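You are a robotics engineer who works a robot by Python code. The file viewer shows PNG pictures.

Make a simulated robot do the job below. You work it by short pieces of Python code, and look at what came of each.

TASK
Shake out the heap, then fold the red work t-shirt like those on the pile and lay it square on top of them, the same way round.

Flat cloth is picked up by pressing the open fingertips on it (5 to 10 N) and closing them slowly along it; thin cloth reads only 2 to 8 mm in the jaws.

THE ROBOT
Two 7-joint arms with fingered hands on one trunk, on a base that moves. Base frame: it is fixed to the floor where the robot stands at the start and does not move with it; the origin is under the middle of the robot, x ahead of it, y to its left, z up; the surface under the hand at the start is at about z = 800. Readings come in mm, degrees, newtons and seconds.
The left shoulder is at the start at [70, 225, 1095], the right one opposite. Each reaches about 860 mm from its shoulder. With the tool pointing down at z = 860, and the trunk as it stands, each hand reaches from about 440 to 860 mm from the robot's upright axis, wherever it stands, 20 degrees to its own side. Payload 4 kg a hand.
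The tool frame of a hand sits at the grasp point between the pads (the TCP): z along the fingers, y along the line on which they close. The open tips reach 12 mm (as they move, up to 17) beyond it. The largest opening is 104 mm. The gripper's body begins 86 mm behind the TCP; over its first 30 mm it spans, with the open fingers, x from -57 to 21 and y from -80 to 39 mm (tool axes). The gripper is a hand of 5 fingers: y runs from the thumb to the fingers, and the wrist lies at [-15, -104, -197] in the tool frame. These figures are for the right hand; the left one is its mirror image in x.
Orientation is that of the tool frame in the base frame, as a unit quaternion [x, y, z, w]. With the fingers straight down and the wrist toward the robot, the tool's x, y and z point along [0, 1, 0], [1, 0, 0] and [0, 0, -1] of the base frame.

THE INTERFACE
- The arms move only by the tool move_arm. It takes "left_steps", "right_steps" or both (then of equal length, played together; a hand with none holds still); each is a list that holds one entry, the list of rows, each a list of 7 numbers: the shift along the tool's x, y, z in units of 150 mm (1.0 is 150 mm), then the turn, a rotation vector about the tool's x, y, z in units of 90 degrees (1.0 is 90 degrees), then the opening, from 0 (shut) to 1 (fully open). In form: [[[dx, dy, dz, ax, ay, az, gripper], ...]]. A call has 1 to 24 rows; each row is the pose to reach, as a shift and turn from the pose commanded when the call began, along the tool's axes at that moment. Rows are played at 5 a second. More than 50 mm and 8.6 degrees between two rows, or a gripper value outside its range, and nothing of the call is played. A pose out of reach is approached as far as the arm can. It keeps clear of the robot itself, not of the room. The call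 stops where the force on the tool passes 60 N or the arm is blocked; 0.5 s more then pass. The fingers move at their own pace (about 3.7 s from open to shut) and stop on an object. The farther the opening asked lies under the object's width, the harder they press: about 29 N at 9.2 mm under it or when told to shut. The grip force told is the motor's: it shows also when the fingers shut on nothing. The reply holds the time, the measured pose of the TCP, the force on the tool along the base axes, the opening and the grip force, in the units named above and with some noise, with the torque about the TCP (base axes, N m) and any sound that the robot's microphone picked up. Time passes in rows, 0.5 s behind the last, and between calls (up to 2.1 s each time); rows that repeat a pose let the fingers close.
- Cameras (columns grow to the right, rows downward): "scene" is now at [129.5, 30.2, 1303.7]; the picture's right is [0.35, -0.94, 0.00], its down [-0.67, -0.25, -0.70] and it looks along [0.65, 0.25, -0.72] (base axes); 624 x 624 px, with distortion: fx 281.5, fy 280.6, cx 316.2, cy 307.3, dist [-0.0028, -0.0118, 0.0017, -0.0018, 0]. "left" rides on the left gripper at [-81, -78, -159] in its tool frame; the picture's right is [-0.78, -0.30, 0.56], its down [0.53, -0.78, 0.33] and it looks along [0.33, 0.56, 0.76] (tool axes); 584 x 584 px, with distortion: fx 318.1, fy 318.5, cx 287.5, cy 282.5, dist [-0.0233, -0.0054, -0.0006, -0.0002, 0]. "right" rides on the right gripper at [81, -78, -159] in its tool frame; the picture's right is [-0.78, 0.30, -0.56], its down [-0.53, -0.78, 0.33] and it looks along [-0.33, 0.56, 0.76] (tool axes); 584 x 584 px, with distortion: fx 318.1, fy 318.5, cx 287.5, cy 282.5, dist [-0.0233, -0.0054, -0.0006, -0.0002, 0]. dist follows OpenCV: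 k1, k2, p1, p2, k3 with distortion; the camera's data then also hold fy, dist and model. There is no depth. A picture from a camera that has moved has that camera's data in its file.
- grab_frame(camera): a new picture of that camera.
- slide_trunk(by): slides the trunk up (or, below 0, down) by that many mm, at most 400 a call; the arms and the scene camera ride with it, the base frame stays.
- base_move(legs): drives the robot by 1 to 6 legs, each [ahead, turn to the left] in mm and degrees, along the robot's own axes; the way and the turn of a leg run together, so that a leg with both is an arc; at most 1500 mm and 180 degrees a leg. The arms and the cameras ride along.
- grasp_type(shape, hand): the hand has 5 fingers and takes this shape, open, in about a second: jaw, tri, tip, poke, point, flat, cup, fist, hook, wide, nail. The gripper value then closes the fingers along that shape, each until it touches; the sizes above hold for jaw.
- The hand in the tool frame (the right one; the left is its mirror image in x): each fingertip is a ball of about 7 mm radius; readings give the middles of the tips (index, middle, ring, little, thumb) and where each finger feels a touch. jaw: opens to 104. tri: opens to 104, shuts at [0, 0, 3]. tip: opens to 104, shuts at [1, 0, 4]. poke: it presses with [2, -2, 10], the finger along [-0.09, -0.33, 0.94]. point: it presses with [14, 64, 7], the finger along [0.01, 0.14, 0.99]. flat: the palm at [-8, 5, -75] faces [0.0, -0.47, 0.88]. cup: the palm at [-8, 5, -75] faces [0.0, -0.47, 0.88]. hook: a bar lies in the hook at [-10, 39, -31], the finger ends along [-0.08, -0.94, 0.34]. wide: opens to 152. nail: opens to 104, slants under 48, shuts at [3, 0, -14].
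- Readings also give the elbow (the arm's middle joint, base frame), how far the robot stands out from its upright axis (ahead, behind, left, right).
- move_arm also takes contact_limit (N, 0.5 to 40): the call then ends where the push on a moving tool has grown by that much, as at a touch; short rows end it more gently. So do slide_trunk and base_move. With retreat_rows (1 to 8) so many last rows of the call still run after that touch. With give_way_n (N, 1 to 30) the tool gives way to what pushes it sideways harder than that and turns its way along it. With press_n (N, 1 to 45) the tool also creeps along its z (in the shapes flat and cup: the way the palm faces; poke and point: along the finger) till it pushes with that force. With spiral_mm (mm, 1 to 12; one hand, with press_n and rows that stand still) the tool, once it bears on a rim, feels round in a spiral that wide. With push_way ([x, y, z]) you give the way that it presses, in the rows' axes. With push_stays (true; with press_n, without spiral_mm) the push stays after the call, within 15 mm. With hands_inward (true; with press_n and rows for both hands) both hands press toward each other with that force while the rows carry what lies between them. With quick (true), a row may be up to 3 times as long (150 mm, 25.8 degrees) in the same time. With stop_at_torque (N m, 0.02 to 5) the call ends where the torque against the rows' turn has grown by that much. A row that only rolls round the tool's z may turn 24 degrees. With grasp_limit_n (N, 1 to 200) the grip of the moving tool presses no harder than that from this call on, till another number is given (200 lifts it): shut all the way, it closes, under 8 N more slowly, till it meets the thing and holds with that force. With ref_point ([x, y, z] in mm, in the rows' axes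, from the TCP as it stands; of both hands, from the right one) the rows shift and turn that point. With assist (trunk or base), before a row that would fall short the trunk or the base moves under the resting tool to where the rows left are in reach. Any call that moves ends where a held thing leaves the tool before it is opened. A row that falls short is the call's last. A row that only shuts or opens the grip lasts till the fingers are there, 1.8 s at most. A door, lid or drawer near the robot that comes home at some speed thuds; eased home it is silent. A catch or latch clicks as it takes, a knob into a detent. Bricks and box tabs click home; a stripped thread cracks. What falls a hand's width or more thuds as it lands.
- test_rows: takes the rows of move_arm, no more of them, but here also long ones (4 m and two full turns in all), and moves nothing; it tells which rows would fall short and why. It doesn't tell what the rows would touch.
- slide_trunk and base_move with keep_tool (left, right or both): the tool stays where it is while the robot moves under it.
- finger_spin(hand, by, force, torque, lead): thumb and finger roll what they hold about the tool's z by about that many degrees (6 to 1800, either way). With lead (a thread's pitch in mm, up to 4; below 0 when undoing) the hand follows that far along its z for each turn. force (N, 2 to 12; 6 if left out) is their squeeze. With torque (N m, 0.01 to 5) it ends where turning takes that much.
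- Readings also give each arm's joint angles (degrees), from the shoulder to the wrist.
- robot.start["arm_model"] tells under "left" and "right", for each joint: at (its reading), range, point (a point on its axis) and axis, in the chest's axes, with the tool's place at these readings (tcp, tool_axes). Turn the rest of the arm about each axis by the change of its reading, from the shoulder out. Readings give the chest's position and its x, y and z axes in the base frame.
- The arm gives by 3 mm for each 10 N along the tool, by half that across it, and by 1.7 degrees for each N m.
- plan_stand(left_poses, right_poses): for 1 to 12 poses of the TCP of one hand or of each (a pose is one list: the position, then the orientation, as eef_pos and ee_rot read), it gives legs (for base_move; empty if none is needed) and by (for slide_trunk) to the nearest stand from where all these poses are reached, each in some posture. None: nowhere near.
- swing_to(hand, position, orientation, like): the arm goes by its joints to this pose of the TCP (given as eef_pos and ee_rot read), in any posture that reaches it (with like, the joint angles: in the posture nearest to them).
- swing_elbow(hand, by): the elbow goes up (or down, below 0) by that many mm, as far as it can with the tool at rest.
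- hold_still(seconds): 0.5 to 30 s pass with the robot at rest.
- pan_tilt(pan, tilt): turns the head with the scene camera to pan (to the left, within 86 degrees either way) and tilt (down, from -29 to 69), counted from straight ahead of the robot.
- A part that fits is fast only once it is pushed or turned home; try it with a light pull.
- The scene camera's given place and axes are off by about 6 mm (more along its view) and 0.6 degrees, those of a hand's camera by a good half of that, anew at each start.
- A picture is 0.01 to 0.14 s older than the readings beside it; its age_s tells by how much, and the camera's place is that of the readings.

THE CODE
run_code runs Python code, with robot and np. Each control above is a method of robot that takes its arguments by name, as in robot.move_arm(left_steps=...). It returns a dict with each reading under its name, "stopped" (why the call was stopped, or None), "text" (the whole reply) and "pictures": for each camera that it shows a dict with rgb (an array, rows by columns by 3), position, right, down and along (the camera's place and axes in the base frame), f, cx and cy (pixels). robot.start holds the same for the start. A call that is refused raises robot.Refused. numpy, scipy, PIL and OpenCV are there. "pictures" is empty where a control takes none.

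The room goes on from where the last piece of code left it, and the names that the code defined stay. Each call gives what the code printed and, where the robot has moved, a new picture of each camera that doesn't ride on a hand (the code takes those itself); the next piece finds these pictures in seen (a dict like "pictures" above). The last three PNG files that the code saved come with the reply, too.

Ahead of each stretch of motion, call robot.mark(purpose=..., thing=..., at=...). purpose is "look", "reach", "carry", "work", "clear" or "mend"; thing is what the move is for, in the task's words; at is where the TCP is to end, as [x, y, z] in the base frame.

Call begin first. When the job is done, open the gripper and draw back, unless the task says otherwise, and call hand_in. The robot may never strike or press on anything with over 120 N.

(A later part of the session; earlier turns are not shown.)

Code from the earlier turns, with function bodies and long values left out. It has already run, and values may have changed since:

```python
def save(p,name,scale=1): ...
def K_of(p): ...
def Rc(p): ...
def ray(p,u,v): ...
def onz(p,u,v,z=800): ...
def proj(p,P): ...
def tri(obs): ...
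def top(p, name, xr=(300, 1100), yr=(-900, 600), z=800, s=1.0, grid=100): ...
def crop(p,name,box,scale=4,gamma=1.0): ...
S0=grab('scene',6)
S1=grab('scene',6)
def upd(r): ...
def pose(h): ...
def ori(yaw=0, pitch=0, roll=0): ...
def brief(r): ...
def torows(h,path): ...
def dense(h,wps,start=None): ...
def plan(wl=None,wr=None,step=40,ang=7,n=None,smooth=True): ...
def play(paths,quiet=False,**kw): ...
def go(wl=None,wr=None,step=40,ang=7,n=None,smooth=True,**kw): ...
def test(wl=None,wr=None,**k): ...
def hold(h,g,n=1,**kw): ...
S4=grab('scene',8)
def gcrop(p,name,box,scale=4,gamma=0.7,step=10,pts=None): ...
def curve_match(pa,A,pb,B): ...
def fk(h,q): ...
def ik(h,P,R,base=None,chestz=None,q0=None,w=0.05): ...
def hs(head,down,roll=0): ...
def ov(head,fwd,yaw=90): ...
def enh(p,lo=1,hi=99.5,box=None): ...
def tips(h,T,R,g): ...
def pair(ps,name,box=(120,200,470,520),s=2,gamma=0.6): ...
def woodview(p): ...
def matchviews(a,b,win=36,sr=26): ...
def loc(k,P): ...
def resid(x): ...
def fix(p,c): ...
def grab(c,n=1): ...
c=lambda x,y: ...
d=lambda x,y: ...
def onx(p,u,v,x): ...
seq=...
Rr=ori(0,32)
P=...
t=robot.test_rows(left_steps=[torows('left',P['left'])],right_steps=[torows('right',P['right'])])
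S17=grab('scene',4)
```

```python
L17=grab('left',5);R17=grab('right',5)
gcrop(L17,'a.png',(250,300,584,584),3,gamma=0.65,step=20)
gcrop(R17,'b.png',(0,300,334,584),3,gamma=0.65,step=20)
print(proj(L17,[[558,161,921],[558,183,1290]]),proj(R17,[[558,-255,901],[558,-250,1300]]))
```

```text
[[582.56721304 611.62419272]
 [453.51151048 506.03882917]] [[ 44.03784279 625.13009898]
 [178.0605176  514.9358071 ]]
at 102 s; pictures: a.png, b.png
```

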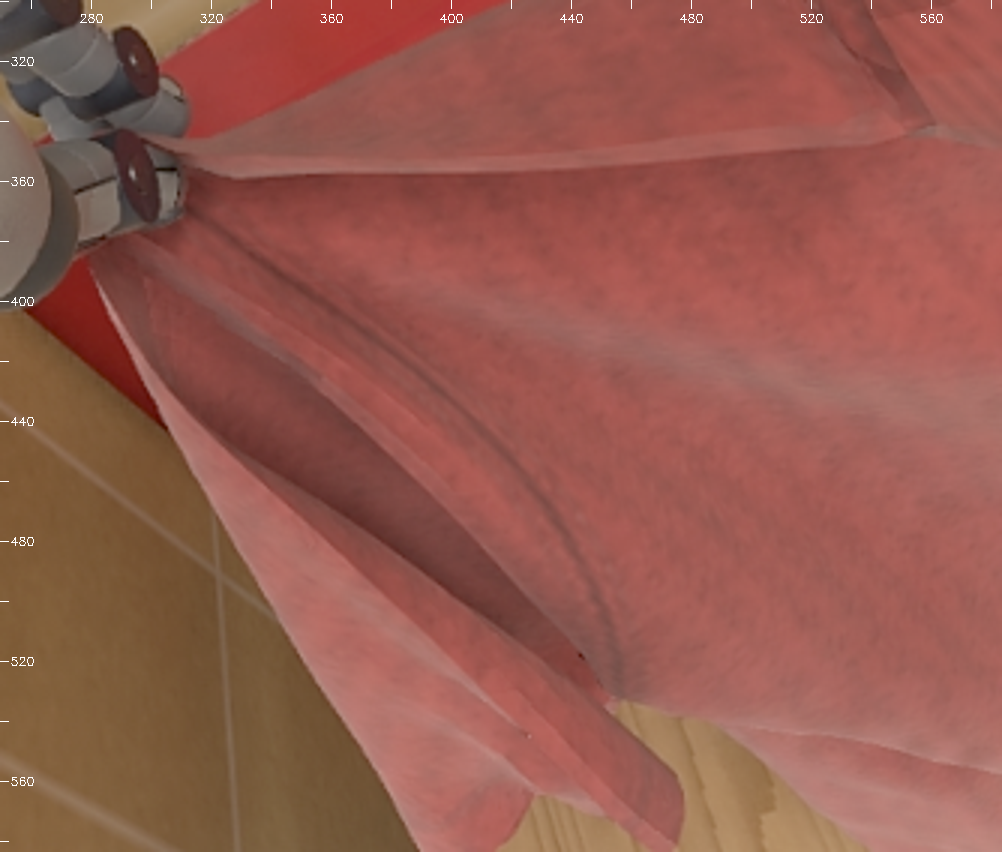

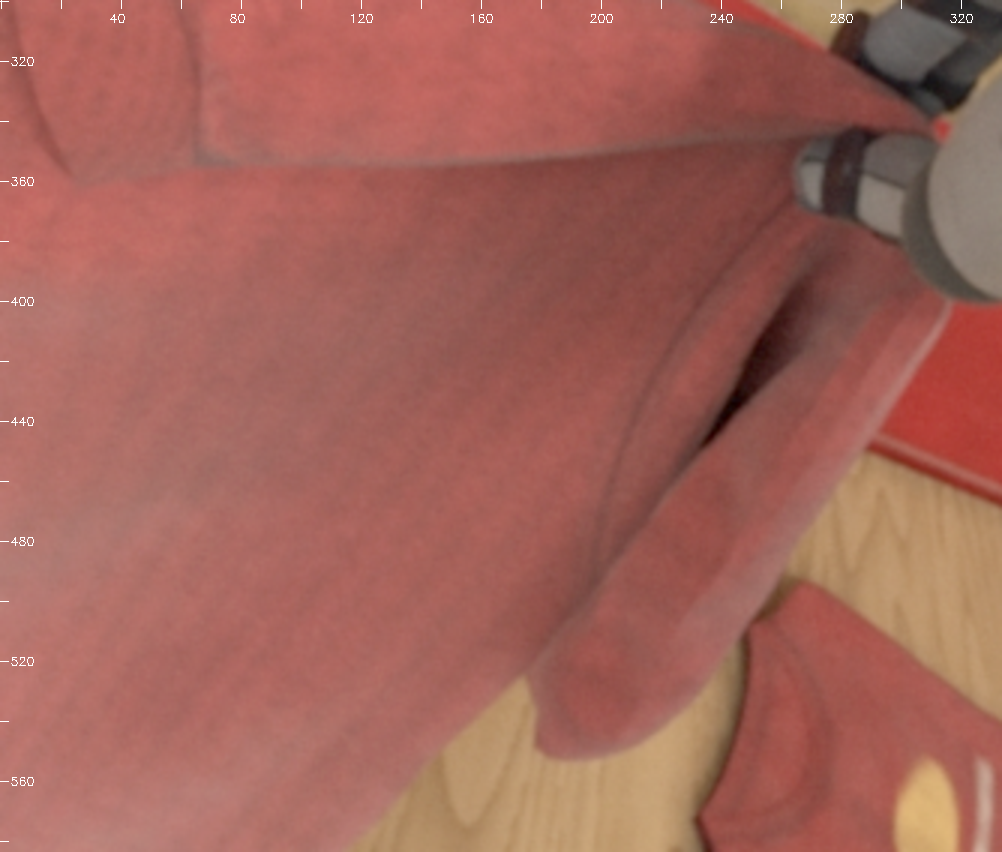

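```python
robot.mark(purpose='work',thing='lay the t-shirt flat on the table',at=[280,188,1280])
r=upd(robot.base_move(legs=[[-150,0]]));brief(r)
bx=r['robot x, y, heading'][0]
r=go([([bx+418,188,1500],ori(0,25))],[([bx+420,-206,1482],ori(0,25))],step=22)
```

```text
t 103.1 stopped: None
left [409.7, 185.1, 1507.4] z [ 0.53  0.   -0.85] y [0.85 0.01 0.53] F [2.8, -0.3, -1.6] open 0.0 gf 29.0 elbow [111.0, 468.0, 1500.0] q [119.5, 50.4, -78.7, 115.2, 59.0, -82.6, 64.5]
right [413.5, -202.6, 1507.4] z [ 0.53  0.   -0.85] y [0.85 0.01 0.53] F [0.1, 0.2, 1.2] open 0.0 gf 28.6 elbow [123.0, -472.0, 1468.0] q [110.1, 51.8, -67.3, 114.8, 56.9, -85.9, 57.9]
base [-151.3, 4.1, 0.4] chest [-147.2, -0.2, 1385.5] out [590.0, 270.0, 540.0, 550.0]
t 105.1 stopped: None
left [263.1, 188.3, 1500.9] z [ 0.43  0.   -0.9 ] y [0.9  0.   0.43] F [2.9, -0.2, -3.0] open 0.0 gf 28.9 elbow [68.0, 489.0, 1515.0] q [128.6, 56.2, -69.8, 131.6, 80.1, -98.6, 72.3]
right [264.5, -206.3, 1482.6] z [ 0.43  0.   -0.9 ] y [0.9  0.   0.43] F [1.5, 0.9, 1.1] open 0.0 gf 29.3 elbow [78.0, -500.0, 1478.0] q [117.2, 59.4, -59.3, 134.8, 77.1, -101.7, 69.4]
base [-151.3, 4.1, 0.4] chest [-150.6, -0.2, 1385.2] out [450.0, 270.0, 560.0, 570.0]
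  > left joints allow a turn about the tool's z of: [220.0, -120.0]
  > right joints allow a turn about the tool's z of: [120.0, -230.0]
at 105 s; pictures: scene
```

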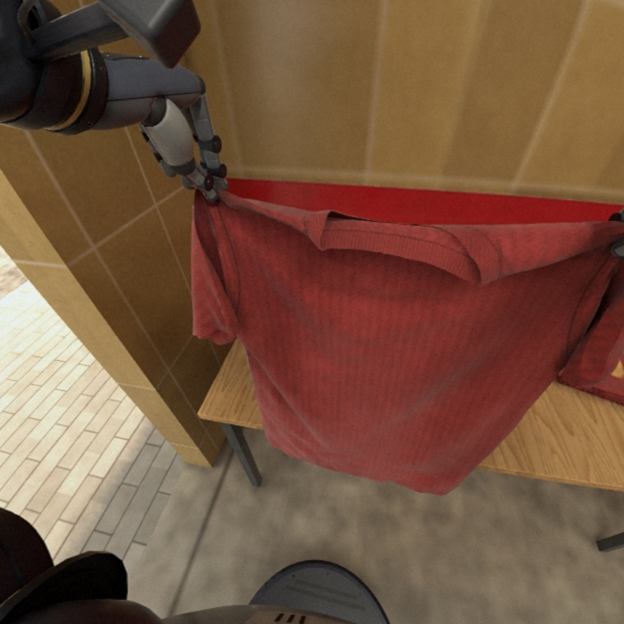

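```python
upd(robot.pan_tilt(pan=0,tilt=50))
r=upd(robot.slide_trunk(by=-225));brief(r)
```

```text
t 111.7 stopped: None
left [261.9, 187.8, 1276.3] z [ 0.43  0.   -0.9 ] y [0.9  0.   0.43] F [2.5, -0.7, -2.0] open 0.0 gf 28.8 elbow [66.0, 489.0, 1292.0] q [129.6, 56.2, -70.8, 131.5, 80.4, -98.1, 72.5]
right [264.4, -206.0, 1258.9] z [ 0.43 -0.   -0.9 ] y [0.9  0.   0.43] F [0.1, 0.5, 2.0] open 0.0 gf 29.0 elbow [79.0, -499.0, 1254.0] q [117.4, 59.2, -59.5, 134.4, 77.1, -101.6, 69.3]
base [-151.3, 4.1, 0.4] chest [-151.5, -0.2, 1160.1] out [440.0, 270.0, 560.0, 570.0]
at 112 s; pictures: scene
```

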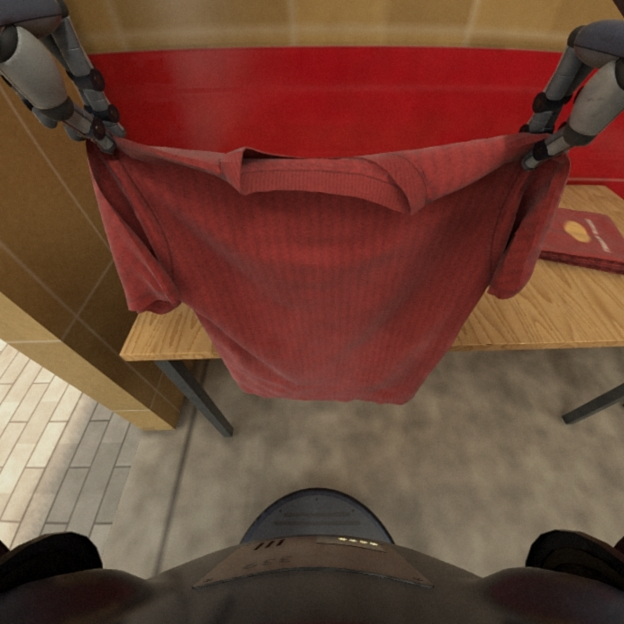

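```python
robot.mark(purpose='work',thing='lay the t-shirt flat on the table',at=[955,188,826])
r=upd(robot.base_move(legs=[[275,0]]));brief(r)
```

```text
t 114.1 stopped: None
left [539.0, 188.7, 1275.2] z [ 0.43  0.   -0.9 ] y [0.9  0.   0.43] F [2.3, -0.7, -1.7] open 0.0 gf 28.8 elbow [342.0, 490.0, 1292.0] q [129.5, 56.3, -70.9, 131.6, 80.4, -98.1, 72.5]
right [541.0, -205.0, 1257.6] z [ 0.43 -0.   -0.9 ] y [0.9  0.   0.43] F [0.1, 1.1, 0.7] open 0.0 gf 29.4 elbow [354.0, -498.0, 1254.0] q [117.4, 59.2, -59.5, 134.4, 77.3, -101.7, 69.3]
base [122.7, 4.0, 0.3] chest [125.4, 0.7, 1160.0] out [450.0, 270.0, 560.0, 570.0]
at 114 s; pictures: scene
```

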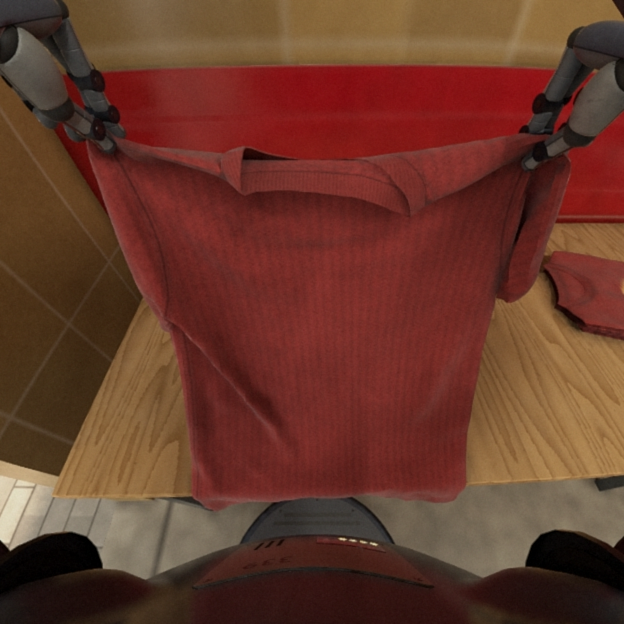

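```python
L18=grab('left',3);R18=grab('right',3);S18=grab('scene',4)
pair([L18,R18],'a.png',box=(0,200,584,584),s=1.3)
gcrop(S18,'b.png',(60,100,600,540),2.2,gamma=0.65,step=20)
for uv in [(193,494),(467,484)]: print(onz(S18,*uv,803).round())
```

```text
[315. 209. 803.]
[ 328. -257.  803.]
at 117 s; pictures: a.png, b.png
```

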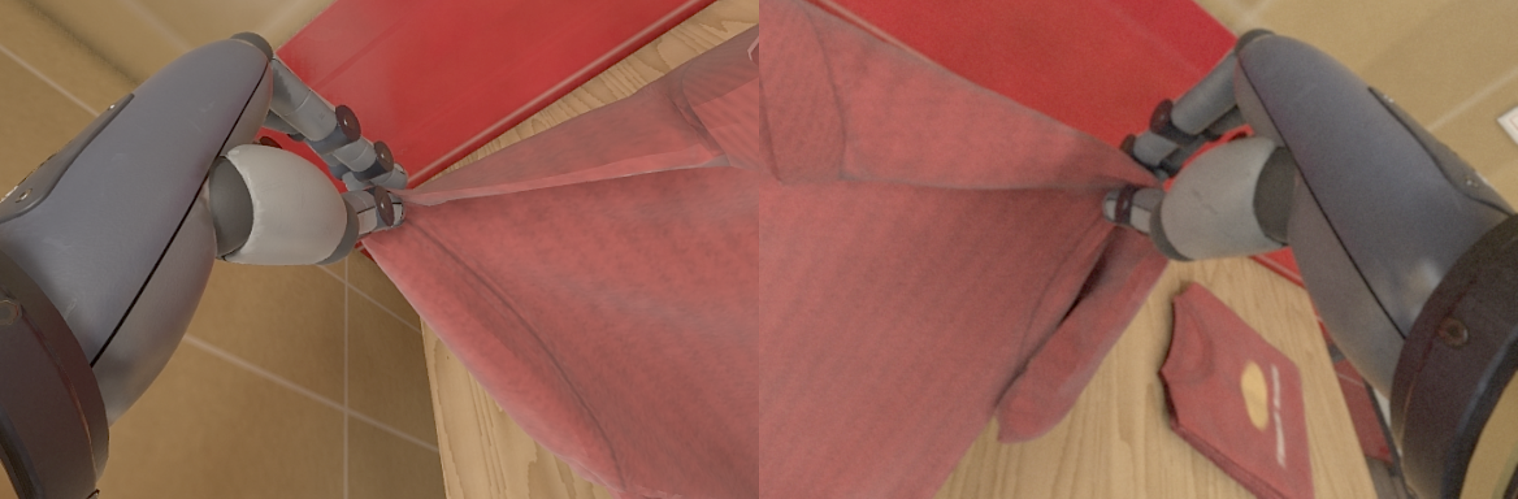

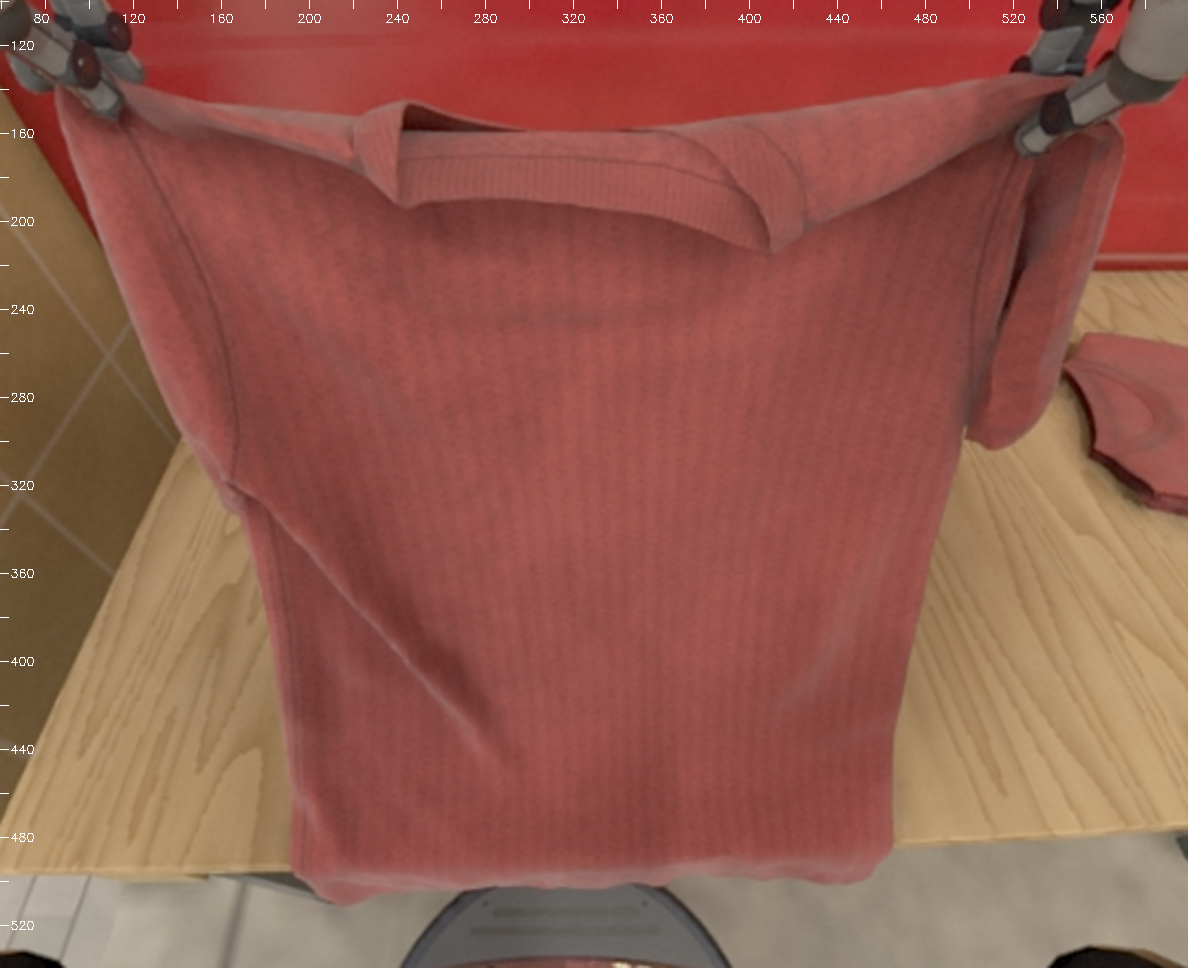

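```python
wl=[([700,188,1130],ori(50,15))];wr=[([690,-205,1118],ori(0,25))]
print(ik('left',*wl[0]))
test(wl,wr)
```

```text
{'q': array([ 115.,   27.,  -98.,   99.,   64., -113.,  109.]), 'ep': np.float64(0.0), 'er': np.float64(0.0), 'elbow': array([ 465.,  365., 1285.]), 'wrist': array([ 591.,   81., 1293.])}
8 rows; every row is in reach
left fingertips at the last pose, as now bent (base frame): [[708.0, 186.0, 1127.0], [697.0, 197.0, 1128.0], [678.0, 205.0, 1129.0], [665.0, 214.0, 1142.0], [695.0, 183.0, 1124.0]]
right fingertips at the last pose, as now bent (base frame): [[695.0, -198.0, 1116.0], [695.0, -215.0, 1114.0], [688.0, -233.0, 1118.0], [685.0, -248.0, 1130.0], [681.0, -205.0, 1110.0]]
at 118 s; pictures: scene
```

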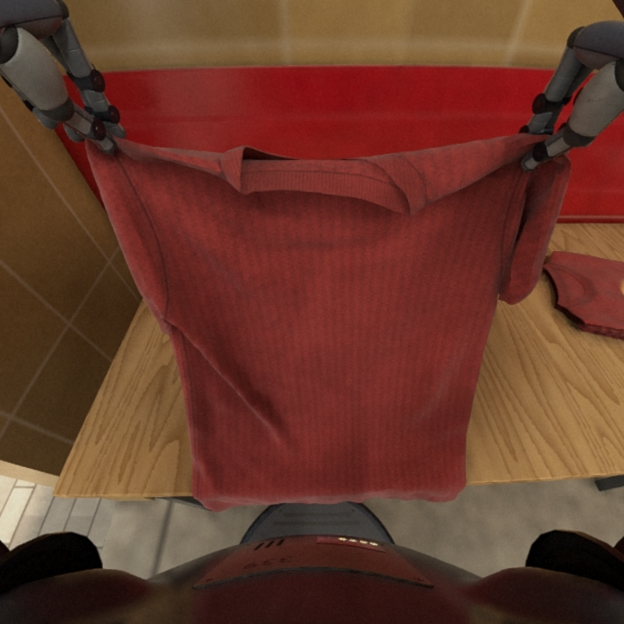

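```python
r=go(wl,wr,step=35)
L19=grab('left',2);R19=grab('right',2)
pair([L19,R19],'a.png',box=(0,200,584,584),s=1.3)
```

```text
t 120.6 stopped: None
left [700.8, 187.7, 1129.8] z [ 0.17  0.2  -0.97] y [0.62 0.74 0.26] F [1.4, -0.9, -2.2] open 0.0 gf 28.6 elbow [440.0, 348.0, 1343.0] q [128.0, 24.7, -115.3, 99.6, 75.7, -100.8, 113.9]
right [689.4, -205.1, 1117.7] z [ 0.43 -0.   -0.9 ] y [0.9  0.   0.43] F [-0.6, 0.6, 0.8] open 0.0 gf 28.7 elbow [385.0, -494.0, 1177.0] q [93.5, 58.3, -75.4, 125.5, 44.4, -78.3, 68.2]
base [122.6, 4.0, 0.3] chest [124.1, 0.9, 1160.6] out [600.0, 270.0, 420.0, 560.0]
  > left joints allow a turn about the tool's z of: [220.0, -90.0]
  > right joints allow a turn about the tool's z of: [100.0, -230.0]
at 121 s; pictures: scene, a.png
```

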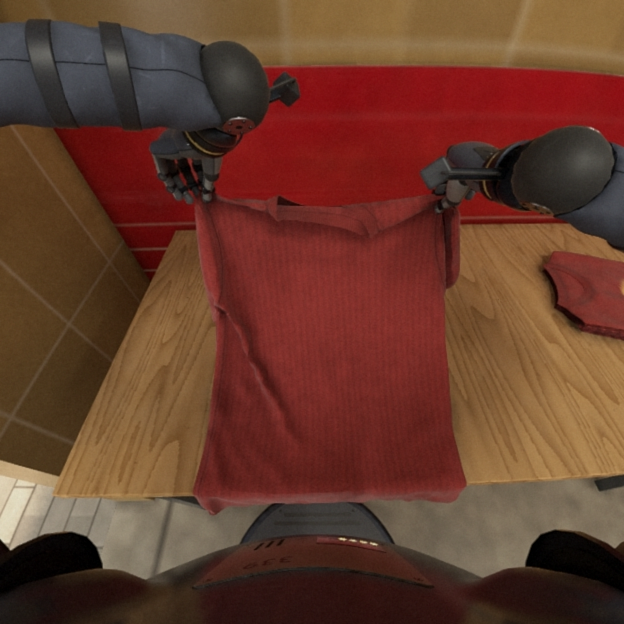

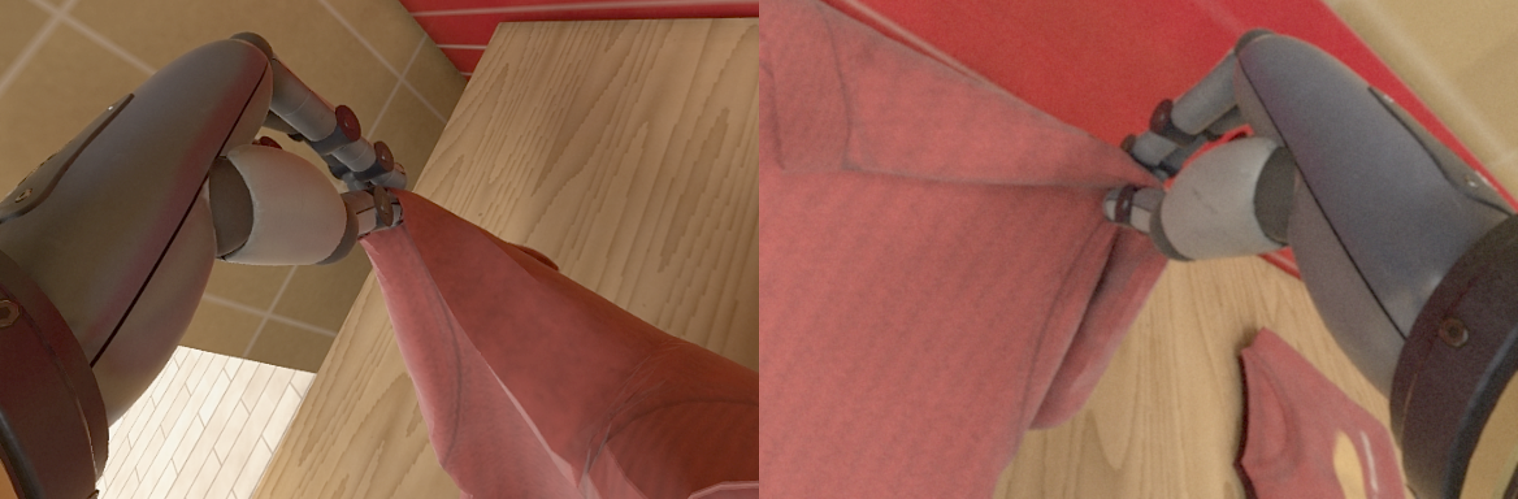

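```python
wl=[([755,305,1020],ori(15,22)),([795,292,945],ori(5,25)),([845,205,868],ori(0,27)),([882,125,842],ori(0,28))]
wr=[([730,-72,1110],ori(0,25)),([765,-75,1070],ori(0,25)),([808,-146,1035],ori(0,27)),([848,-236,985],ori(0,28))]
for a,b in zip(wl,wr): print(np.linalg.norm(np.array(a[0])-b[0]).round(),end=' ')
test(wl,wr,step=25)
r=go(wl,wr,step=25)
L20=grab('left',2);R20=grab('right',2)
pair([L20,R20],'a.png',box=(0,200,584,584),s=1.3)
```

```text
388.0 389.0 390.0 390.0 20 rows; every row is in reach
left fingertips at the last pose, as now bent (base frame): [[885.0, 119.0, 840.0], [886.0, 134.0, 841.0], [880.0, 154.0, 841.0], [876.0, 169.0, 854.0], [876.0, 127.0, 835.0]]
right fingertips at the last pose, as now bent (base frame): [[854.0, -229.0, 983.0], [853.0, -246.0, 981.0], [846.0, -264.0, 984.0], [843.0, -279.0, 996.0], [840.0, -236.0, 977.0]]
t 127.7 stopped: None
left [881.4, 125.0, 841.9] z [ 0.47 -0.   -0.88] y [ 0.88 -0.    0.47] F [1.8, 0.0, -1.0] open 0.0 gf 28.9 elbow [503.0, 333.0, 1115.0] q [83.5, 21.9, -116.0, 70.7, 10.9, -43.5, 106.2]
right [847.6, -236.8, 984.2] z [ 0.47  0.01 -0.88] y [ 0.88 -0.    0.47] F [0.8, 0.4, 1.4] open 0.0 gf 29.5 elbow [428.0, -455.0, 1122.0] q [80.4, 48.0, -84.9, 92.6, 26.0, -48.8, 68.9]
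base [122.6, 4.0, 0.3] chest [124.4, 0.3, 1159.5] out [790.0, 270.0, 410.0, 530.0]
  > left joints allow a turn about the tool's z of: [100.0, -90.0]
  > right joints allow a turn about the tool's z of: [150.0, -30.0]
at 128 s; pictures: scene, a.png
```

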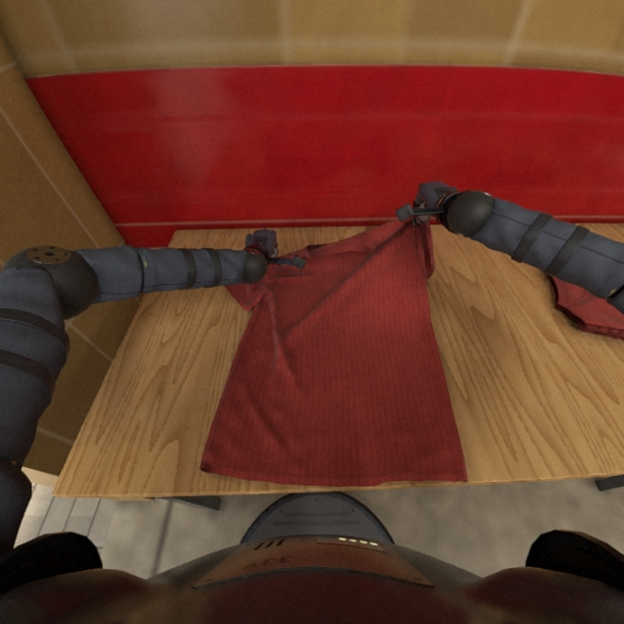

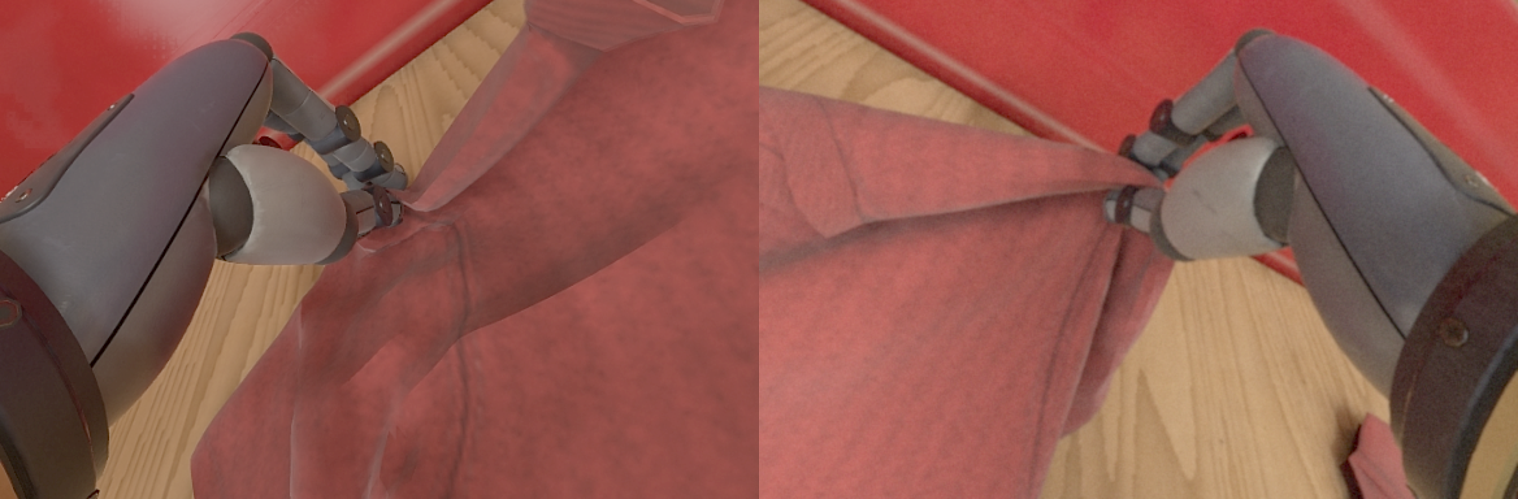

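```python
S20=grab('scene',5)
top(S20,'top.png',xr=(280,1100),yr=(-480,460),z=804,s=1.2,grid=50)
for uv in [(201,470),(467,481),(340,485)]: print(onz(S20,*uv,804).round())
```

```text
[350. 204. 804.]
[ 332. -257.  804.]
[328. -38. 804.]
at 129 s; pictures: top.png
```

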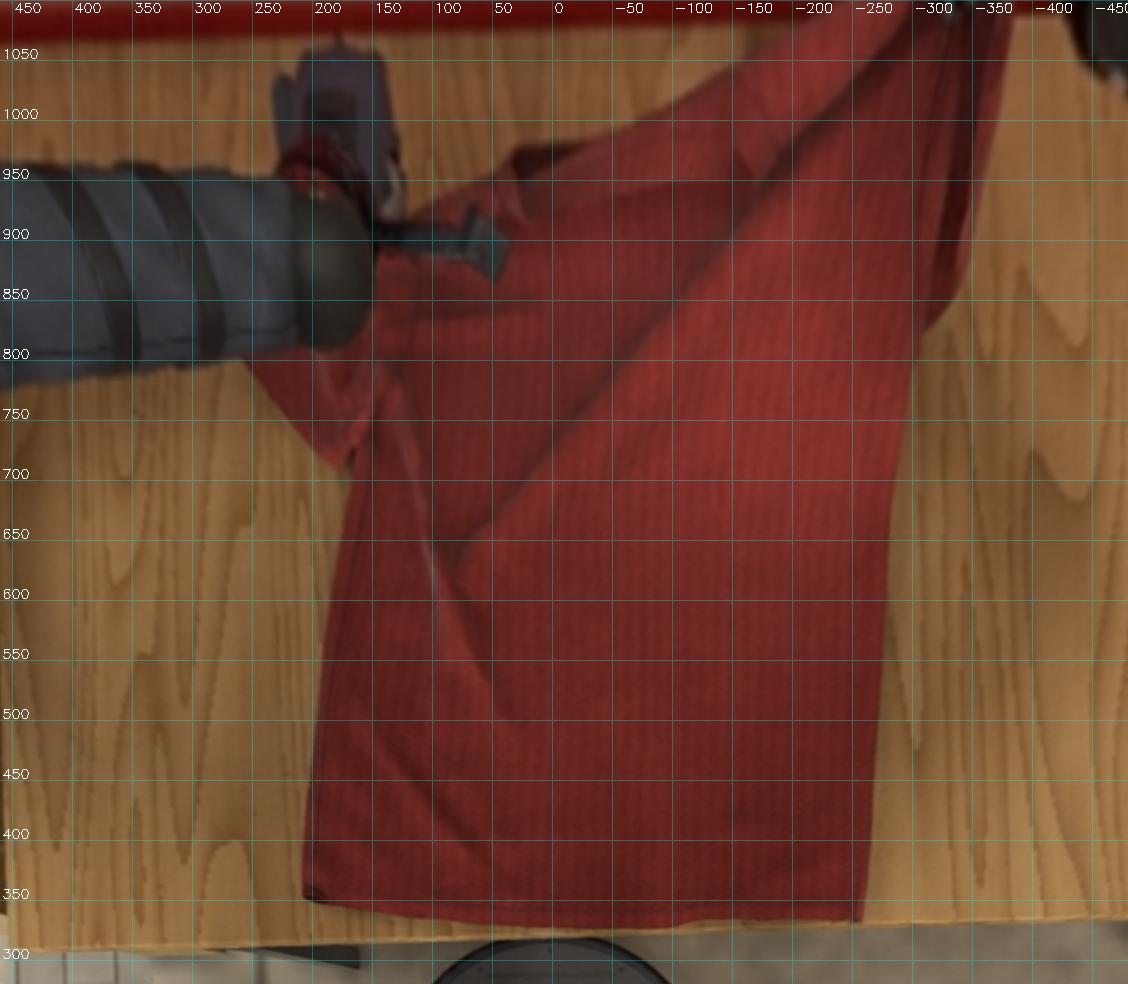

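```python
wl=[([893,102,838],ori(0,28)),([925,138,832],ori(0,29)),([952,171,826],ori(0,30))]
wr=[([862,-268,962],ori(0,28)),([895,-248,885],ori(0,29)),([926,-221,830],ori(0,30))]
for a,b in zip(wl,wr): print(np.linalg.norm(np.array(a[0])-b[0]).round(),end=' ')
test(wl,wr,step=20)
r=go(wl,wr,step=20)
L21=grab('left',2);R21=grab('right',2);S21=grab('scene',4)
pair([L21,R21],'a.png',box=(0,100,584,584),s=1.3)
top(S21,'top.png',xr=(280,1100),yr=(-480,460),z=804,s=1.2,grid=50)
```

```text
391.0 391.0 393.0 10 rows; every row is in reach
left fingertips at the last pose, as now bent (base frame): [[956.0, 165.0, 825.0], [957.0, 180.0, 825.0], [951.0, 200.0, 826.0], [946.0, 215.0, 838.0], [947.0, 173.0, 820.0]]
right fingertips at the last pose, as now bent (base frame): [[931.0, -213.0, 828.0], [932.0, -230.0, 828.0], [924.0, -248.0, 830.0], [921.0, -263.0, 842.0], [919.0, -220.0, 822.0]]
t 131.1 stopped: None
left [951.4, 170.7, 826.7] z [ 0.5   0.   -0.86] y [0.86 0.   0.5 ] F [0.7, -0.7, -0.9] open 0.0 gf 29.2 elbow [507.0, 295.0, 1084.0] q [77.7, 15.1, -114.6, 43.2, 8.1, -25.3, 106.3]
right [925.8, -221.0, 830.3] z [ 0.5  -0.   -0.87] y [ 0.87 -0.    0.5 ] F [0.6, 0.6, 1.5] open 0.0 gf 28.9 elbow [469.0, -363.0, 1040.0] q [65.6, 28.6, -83.3, 56.8, 4.0, -28.7, 80.7]
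base [122.6, 4.0, 0.3] chest [123.9, 0.4, 1161.0] out [860.0, 270.0, 370.0, 440.0]
  > left joints allow a turn about the tool's z of: [50.0, -50.0]
  > right joints allow a turn about the tool's z of: [80.0, -60.0]
at 131 s; pictures: scene, a.png, top.png
```

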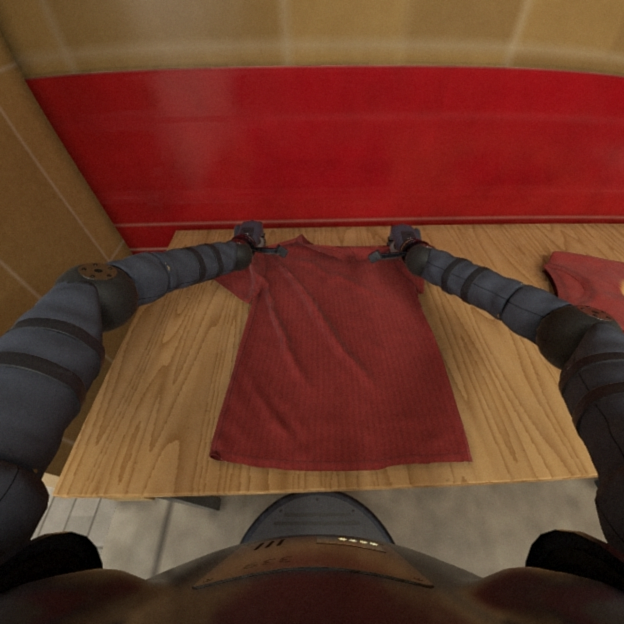

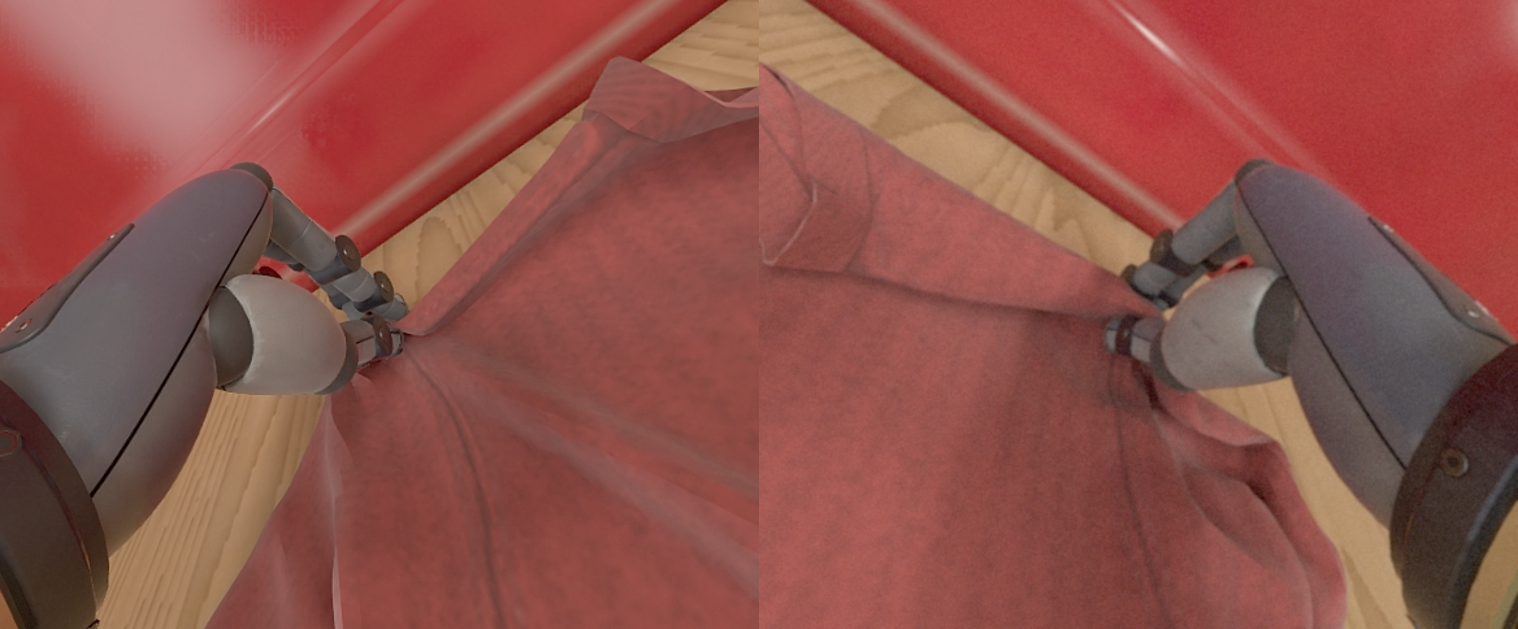

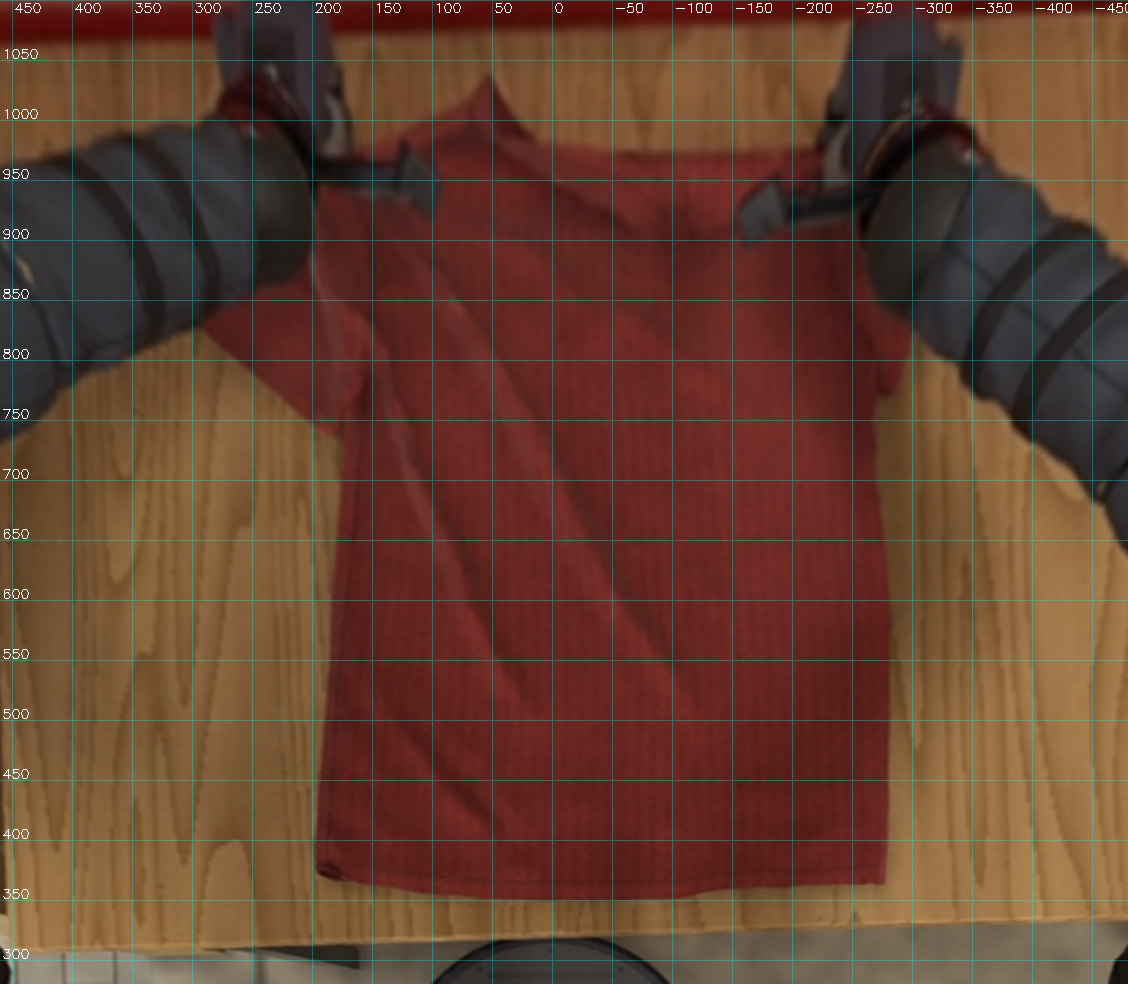

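```python
robot.mark(purpose='clear',thing='the t-shirt',at=[800,360,980])
pl,Rl=pose('left');pr,Rr=pose('right')
r=play({'left':[(pl+[3,0,0],Rl,0.3)],'right':[(pr+[3,0,0],Rr,0.35)]},quiet=True)
wl=[(pl+[-5,8,55],ori(0,28),0.45),([800,370,990],ori(-15,18),0.5)]
wr=[(pr+[-5,-8,60],ori(0,28),0.5),([800,-390,990],ori(15,18),0.5)]
r=go(wl,wr,step=35)
L22=grab('left',5);R22=grab('right',5);S22=grab('scene',8)
pair([L22,R22],'a.png',box=(0,0,584,584),s=1.3)
top(S22,'top.png',xr=(280,1100),yr=(-480,460),z=805,s=1.3,grid=50)
```

```text
t 135.8 stopped: None
left [799.8, 370.6, 991.5] z [ 0.3  -0.08 -0.95] y [ 0.92 -0.25  0.31] F [1.2, -0.3, -0.3] open 51.0 gf 0.0 elbow [356.0, 509.0, 1210.0] q [110.3, 61.8, -121.4, 85.2, 91.8, -23.1, 10.7]
right [799.4, -389.7, 991.3] z [ 0.3   0.08 -0.95] y [0.92 0.25 0.31] F [1.0, 0.6, 0.5] open 51.3 gf 0.1 elbow [347.0, -518.0, 1169.0] q [94.3, 66.2, -98.3, 83.3, 89.1, -30.9, 3.8]
base [122.5, 4.0, 0.3] chest [124.3, 0.7, 1160.2] out [730.0, 270.0, 580.0, 580.0]
  > left joints allow a turn about the tool's z of: [0.0, 0.0]
  > right joints allow a turn about the tool's z of: [0.0, 0.0]
at 136 s; pictures: scene, a.png, top.png
```

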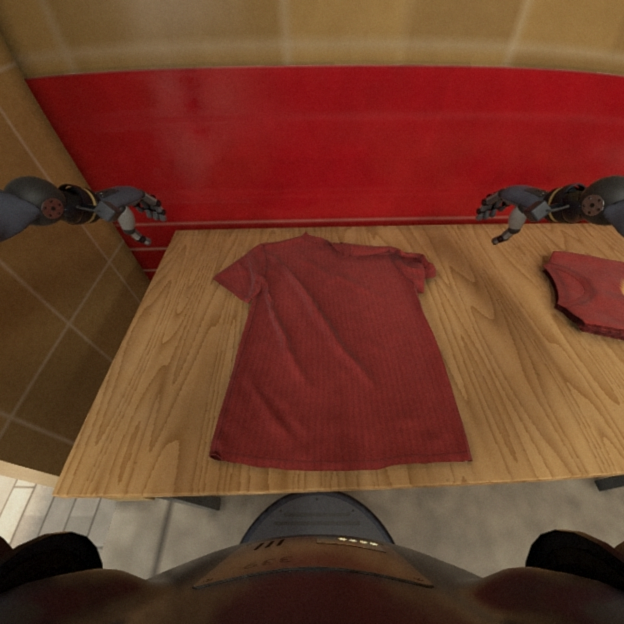

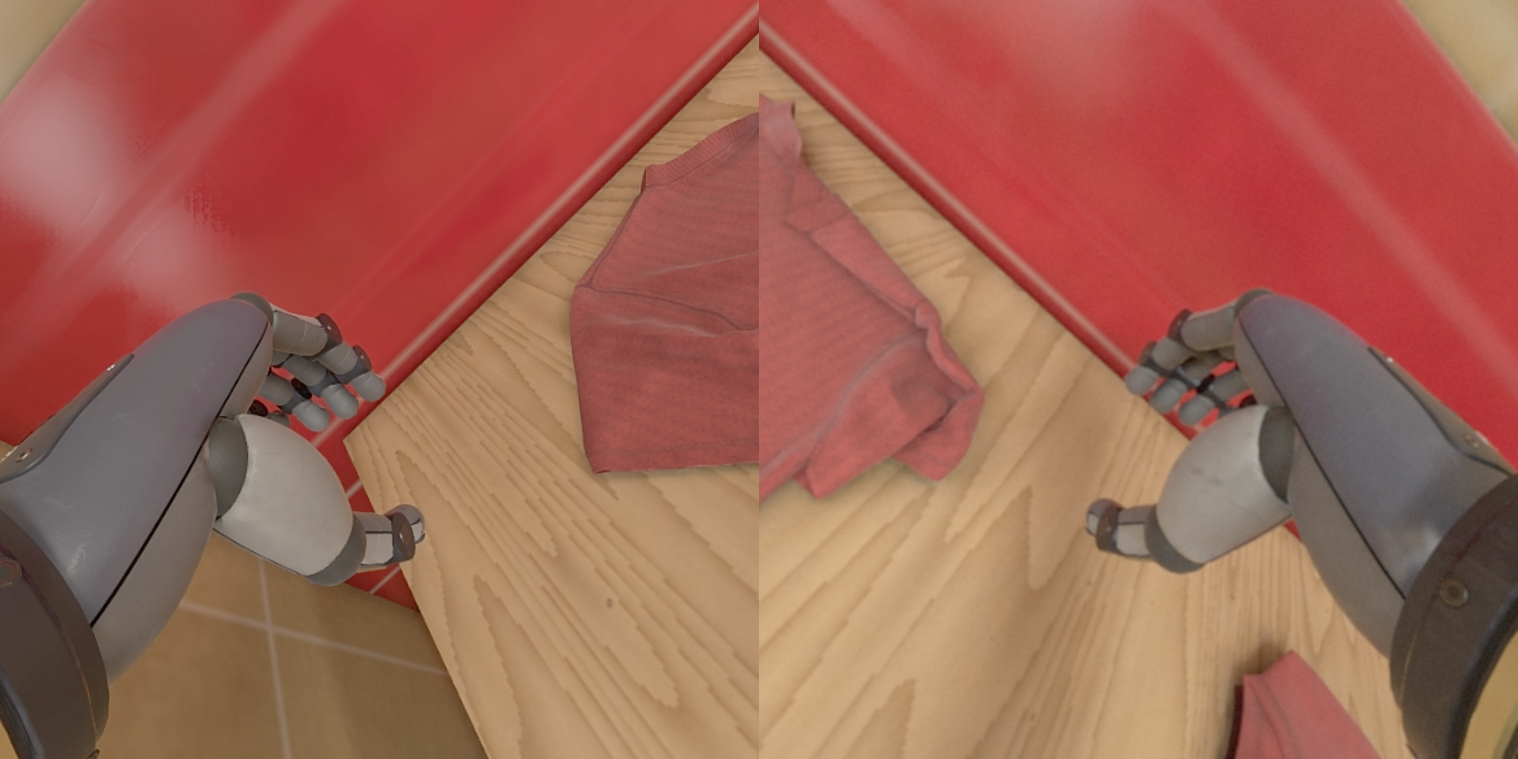

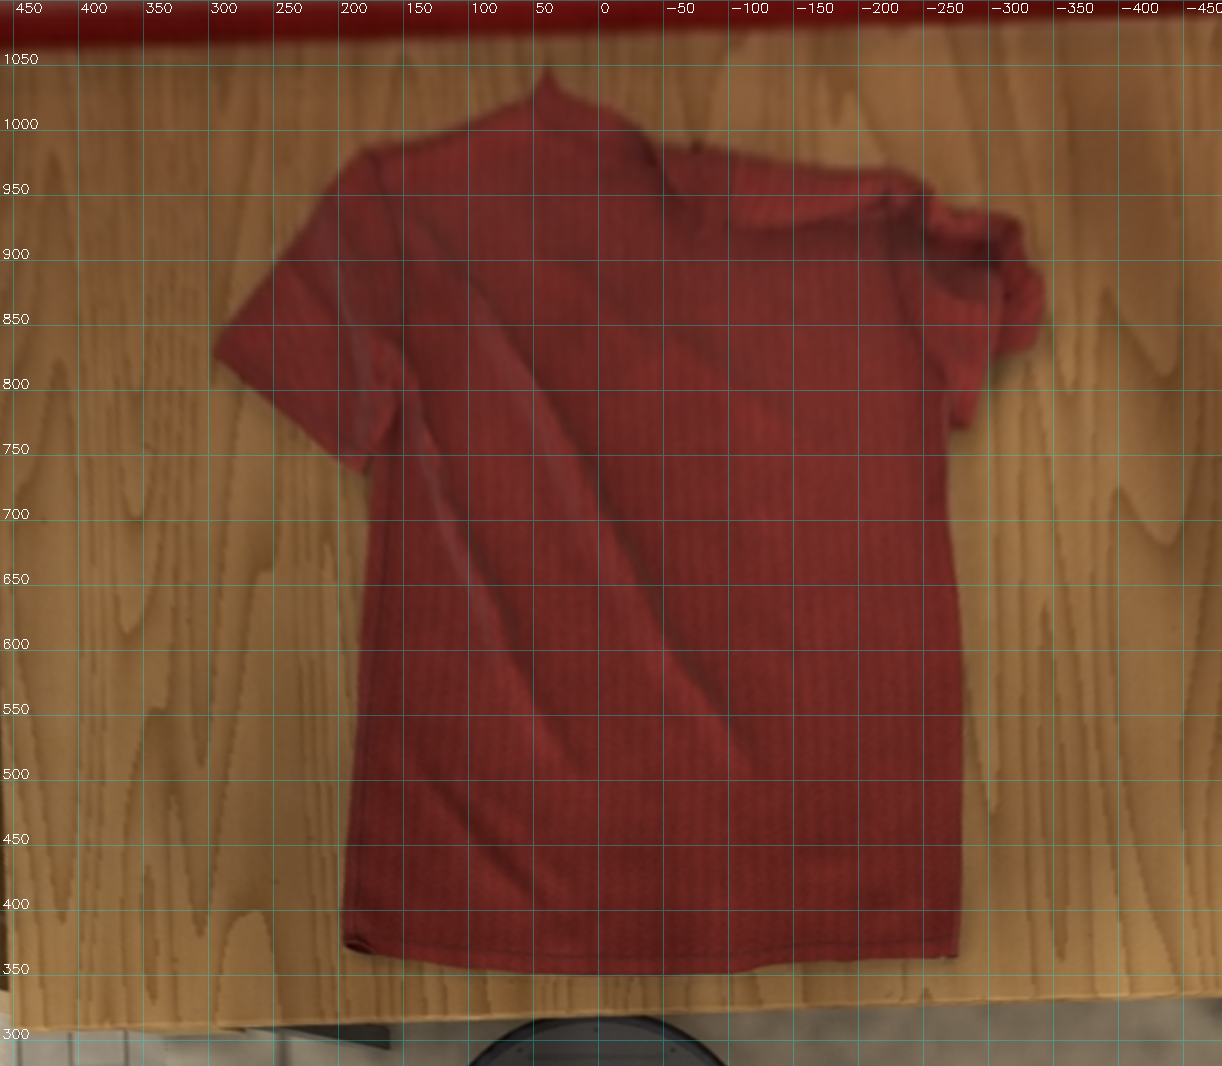

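```python
R22=grab('right',14);S22=grab('scene',12);L22=grab('left',8)
b=(0,60,190,400);gcrop(enh(R22,box=b),'a.png',b,3.6,gamma=0.9)
b=(290,220,450,305);gcrop(enh(S22,box=b),'b.png',b,8,gamma=0.9)
top(R22,'c.png',xr=(700,1080),yr=(-400,0),z=808,s=2.6,grid=50)
```

```text
at 136 s; pictures: a.png, b.png, c.png
```

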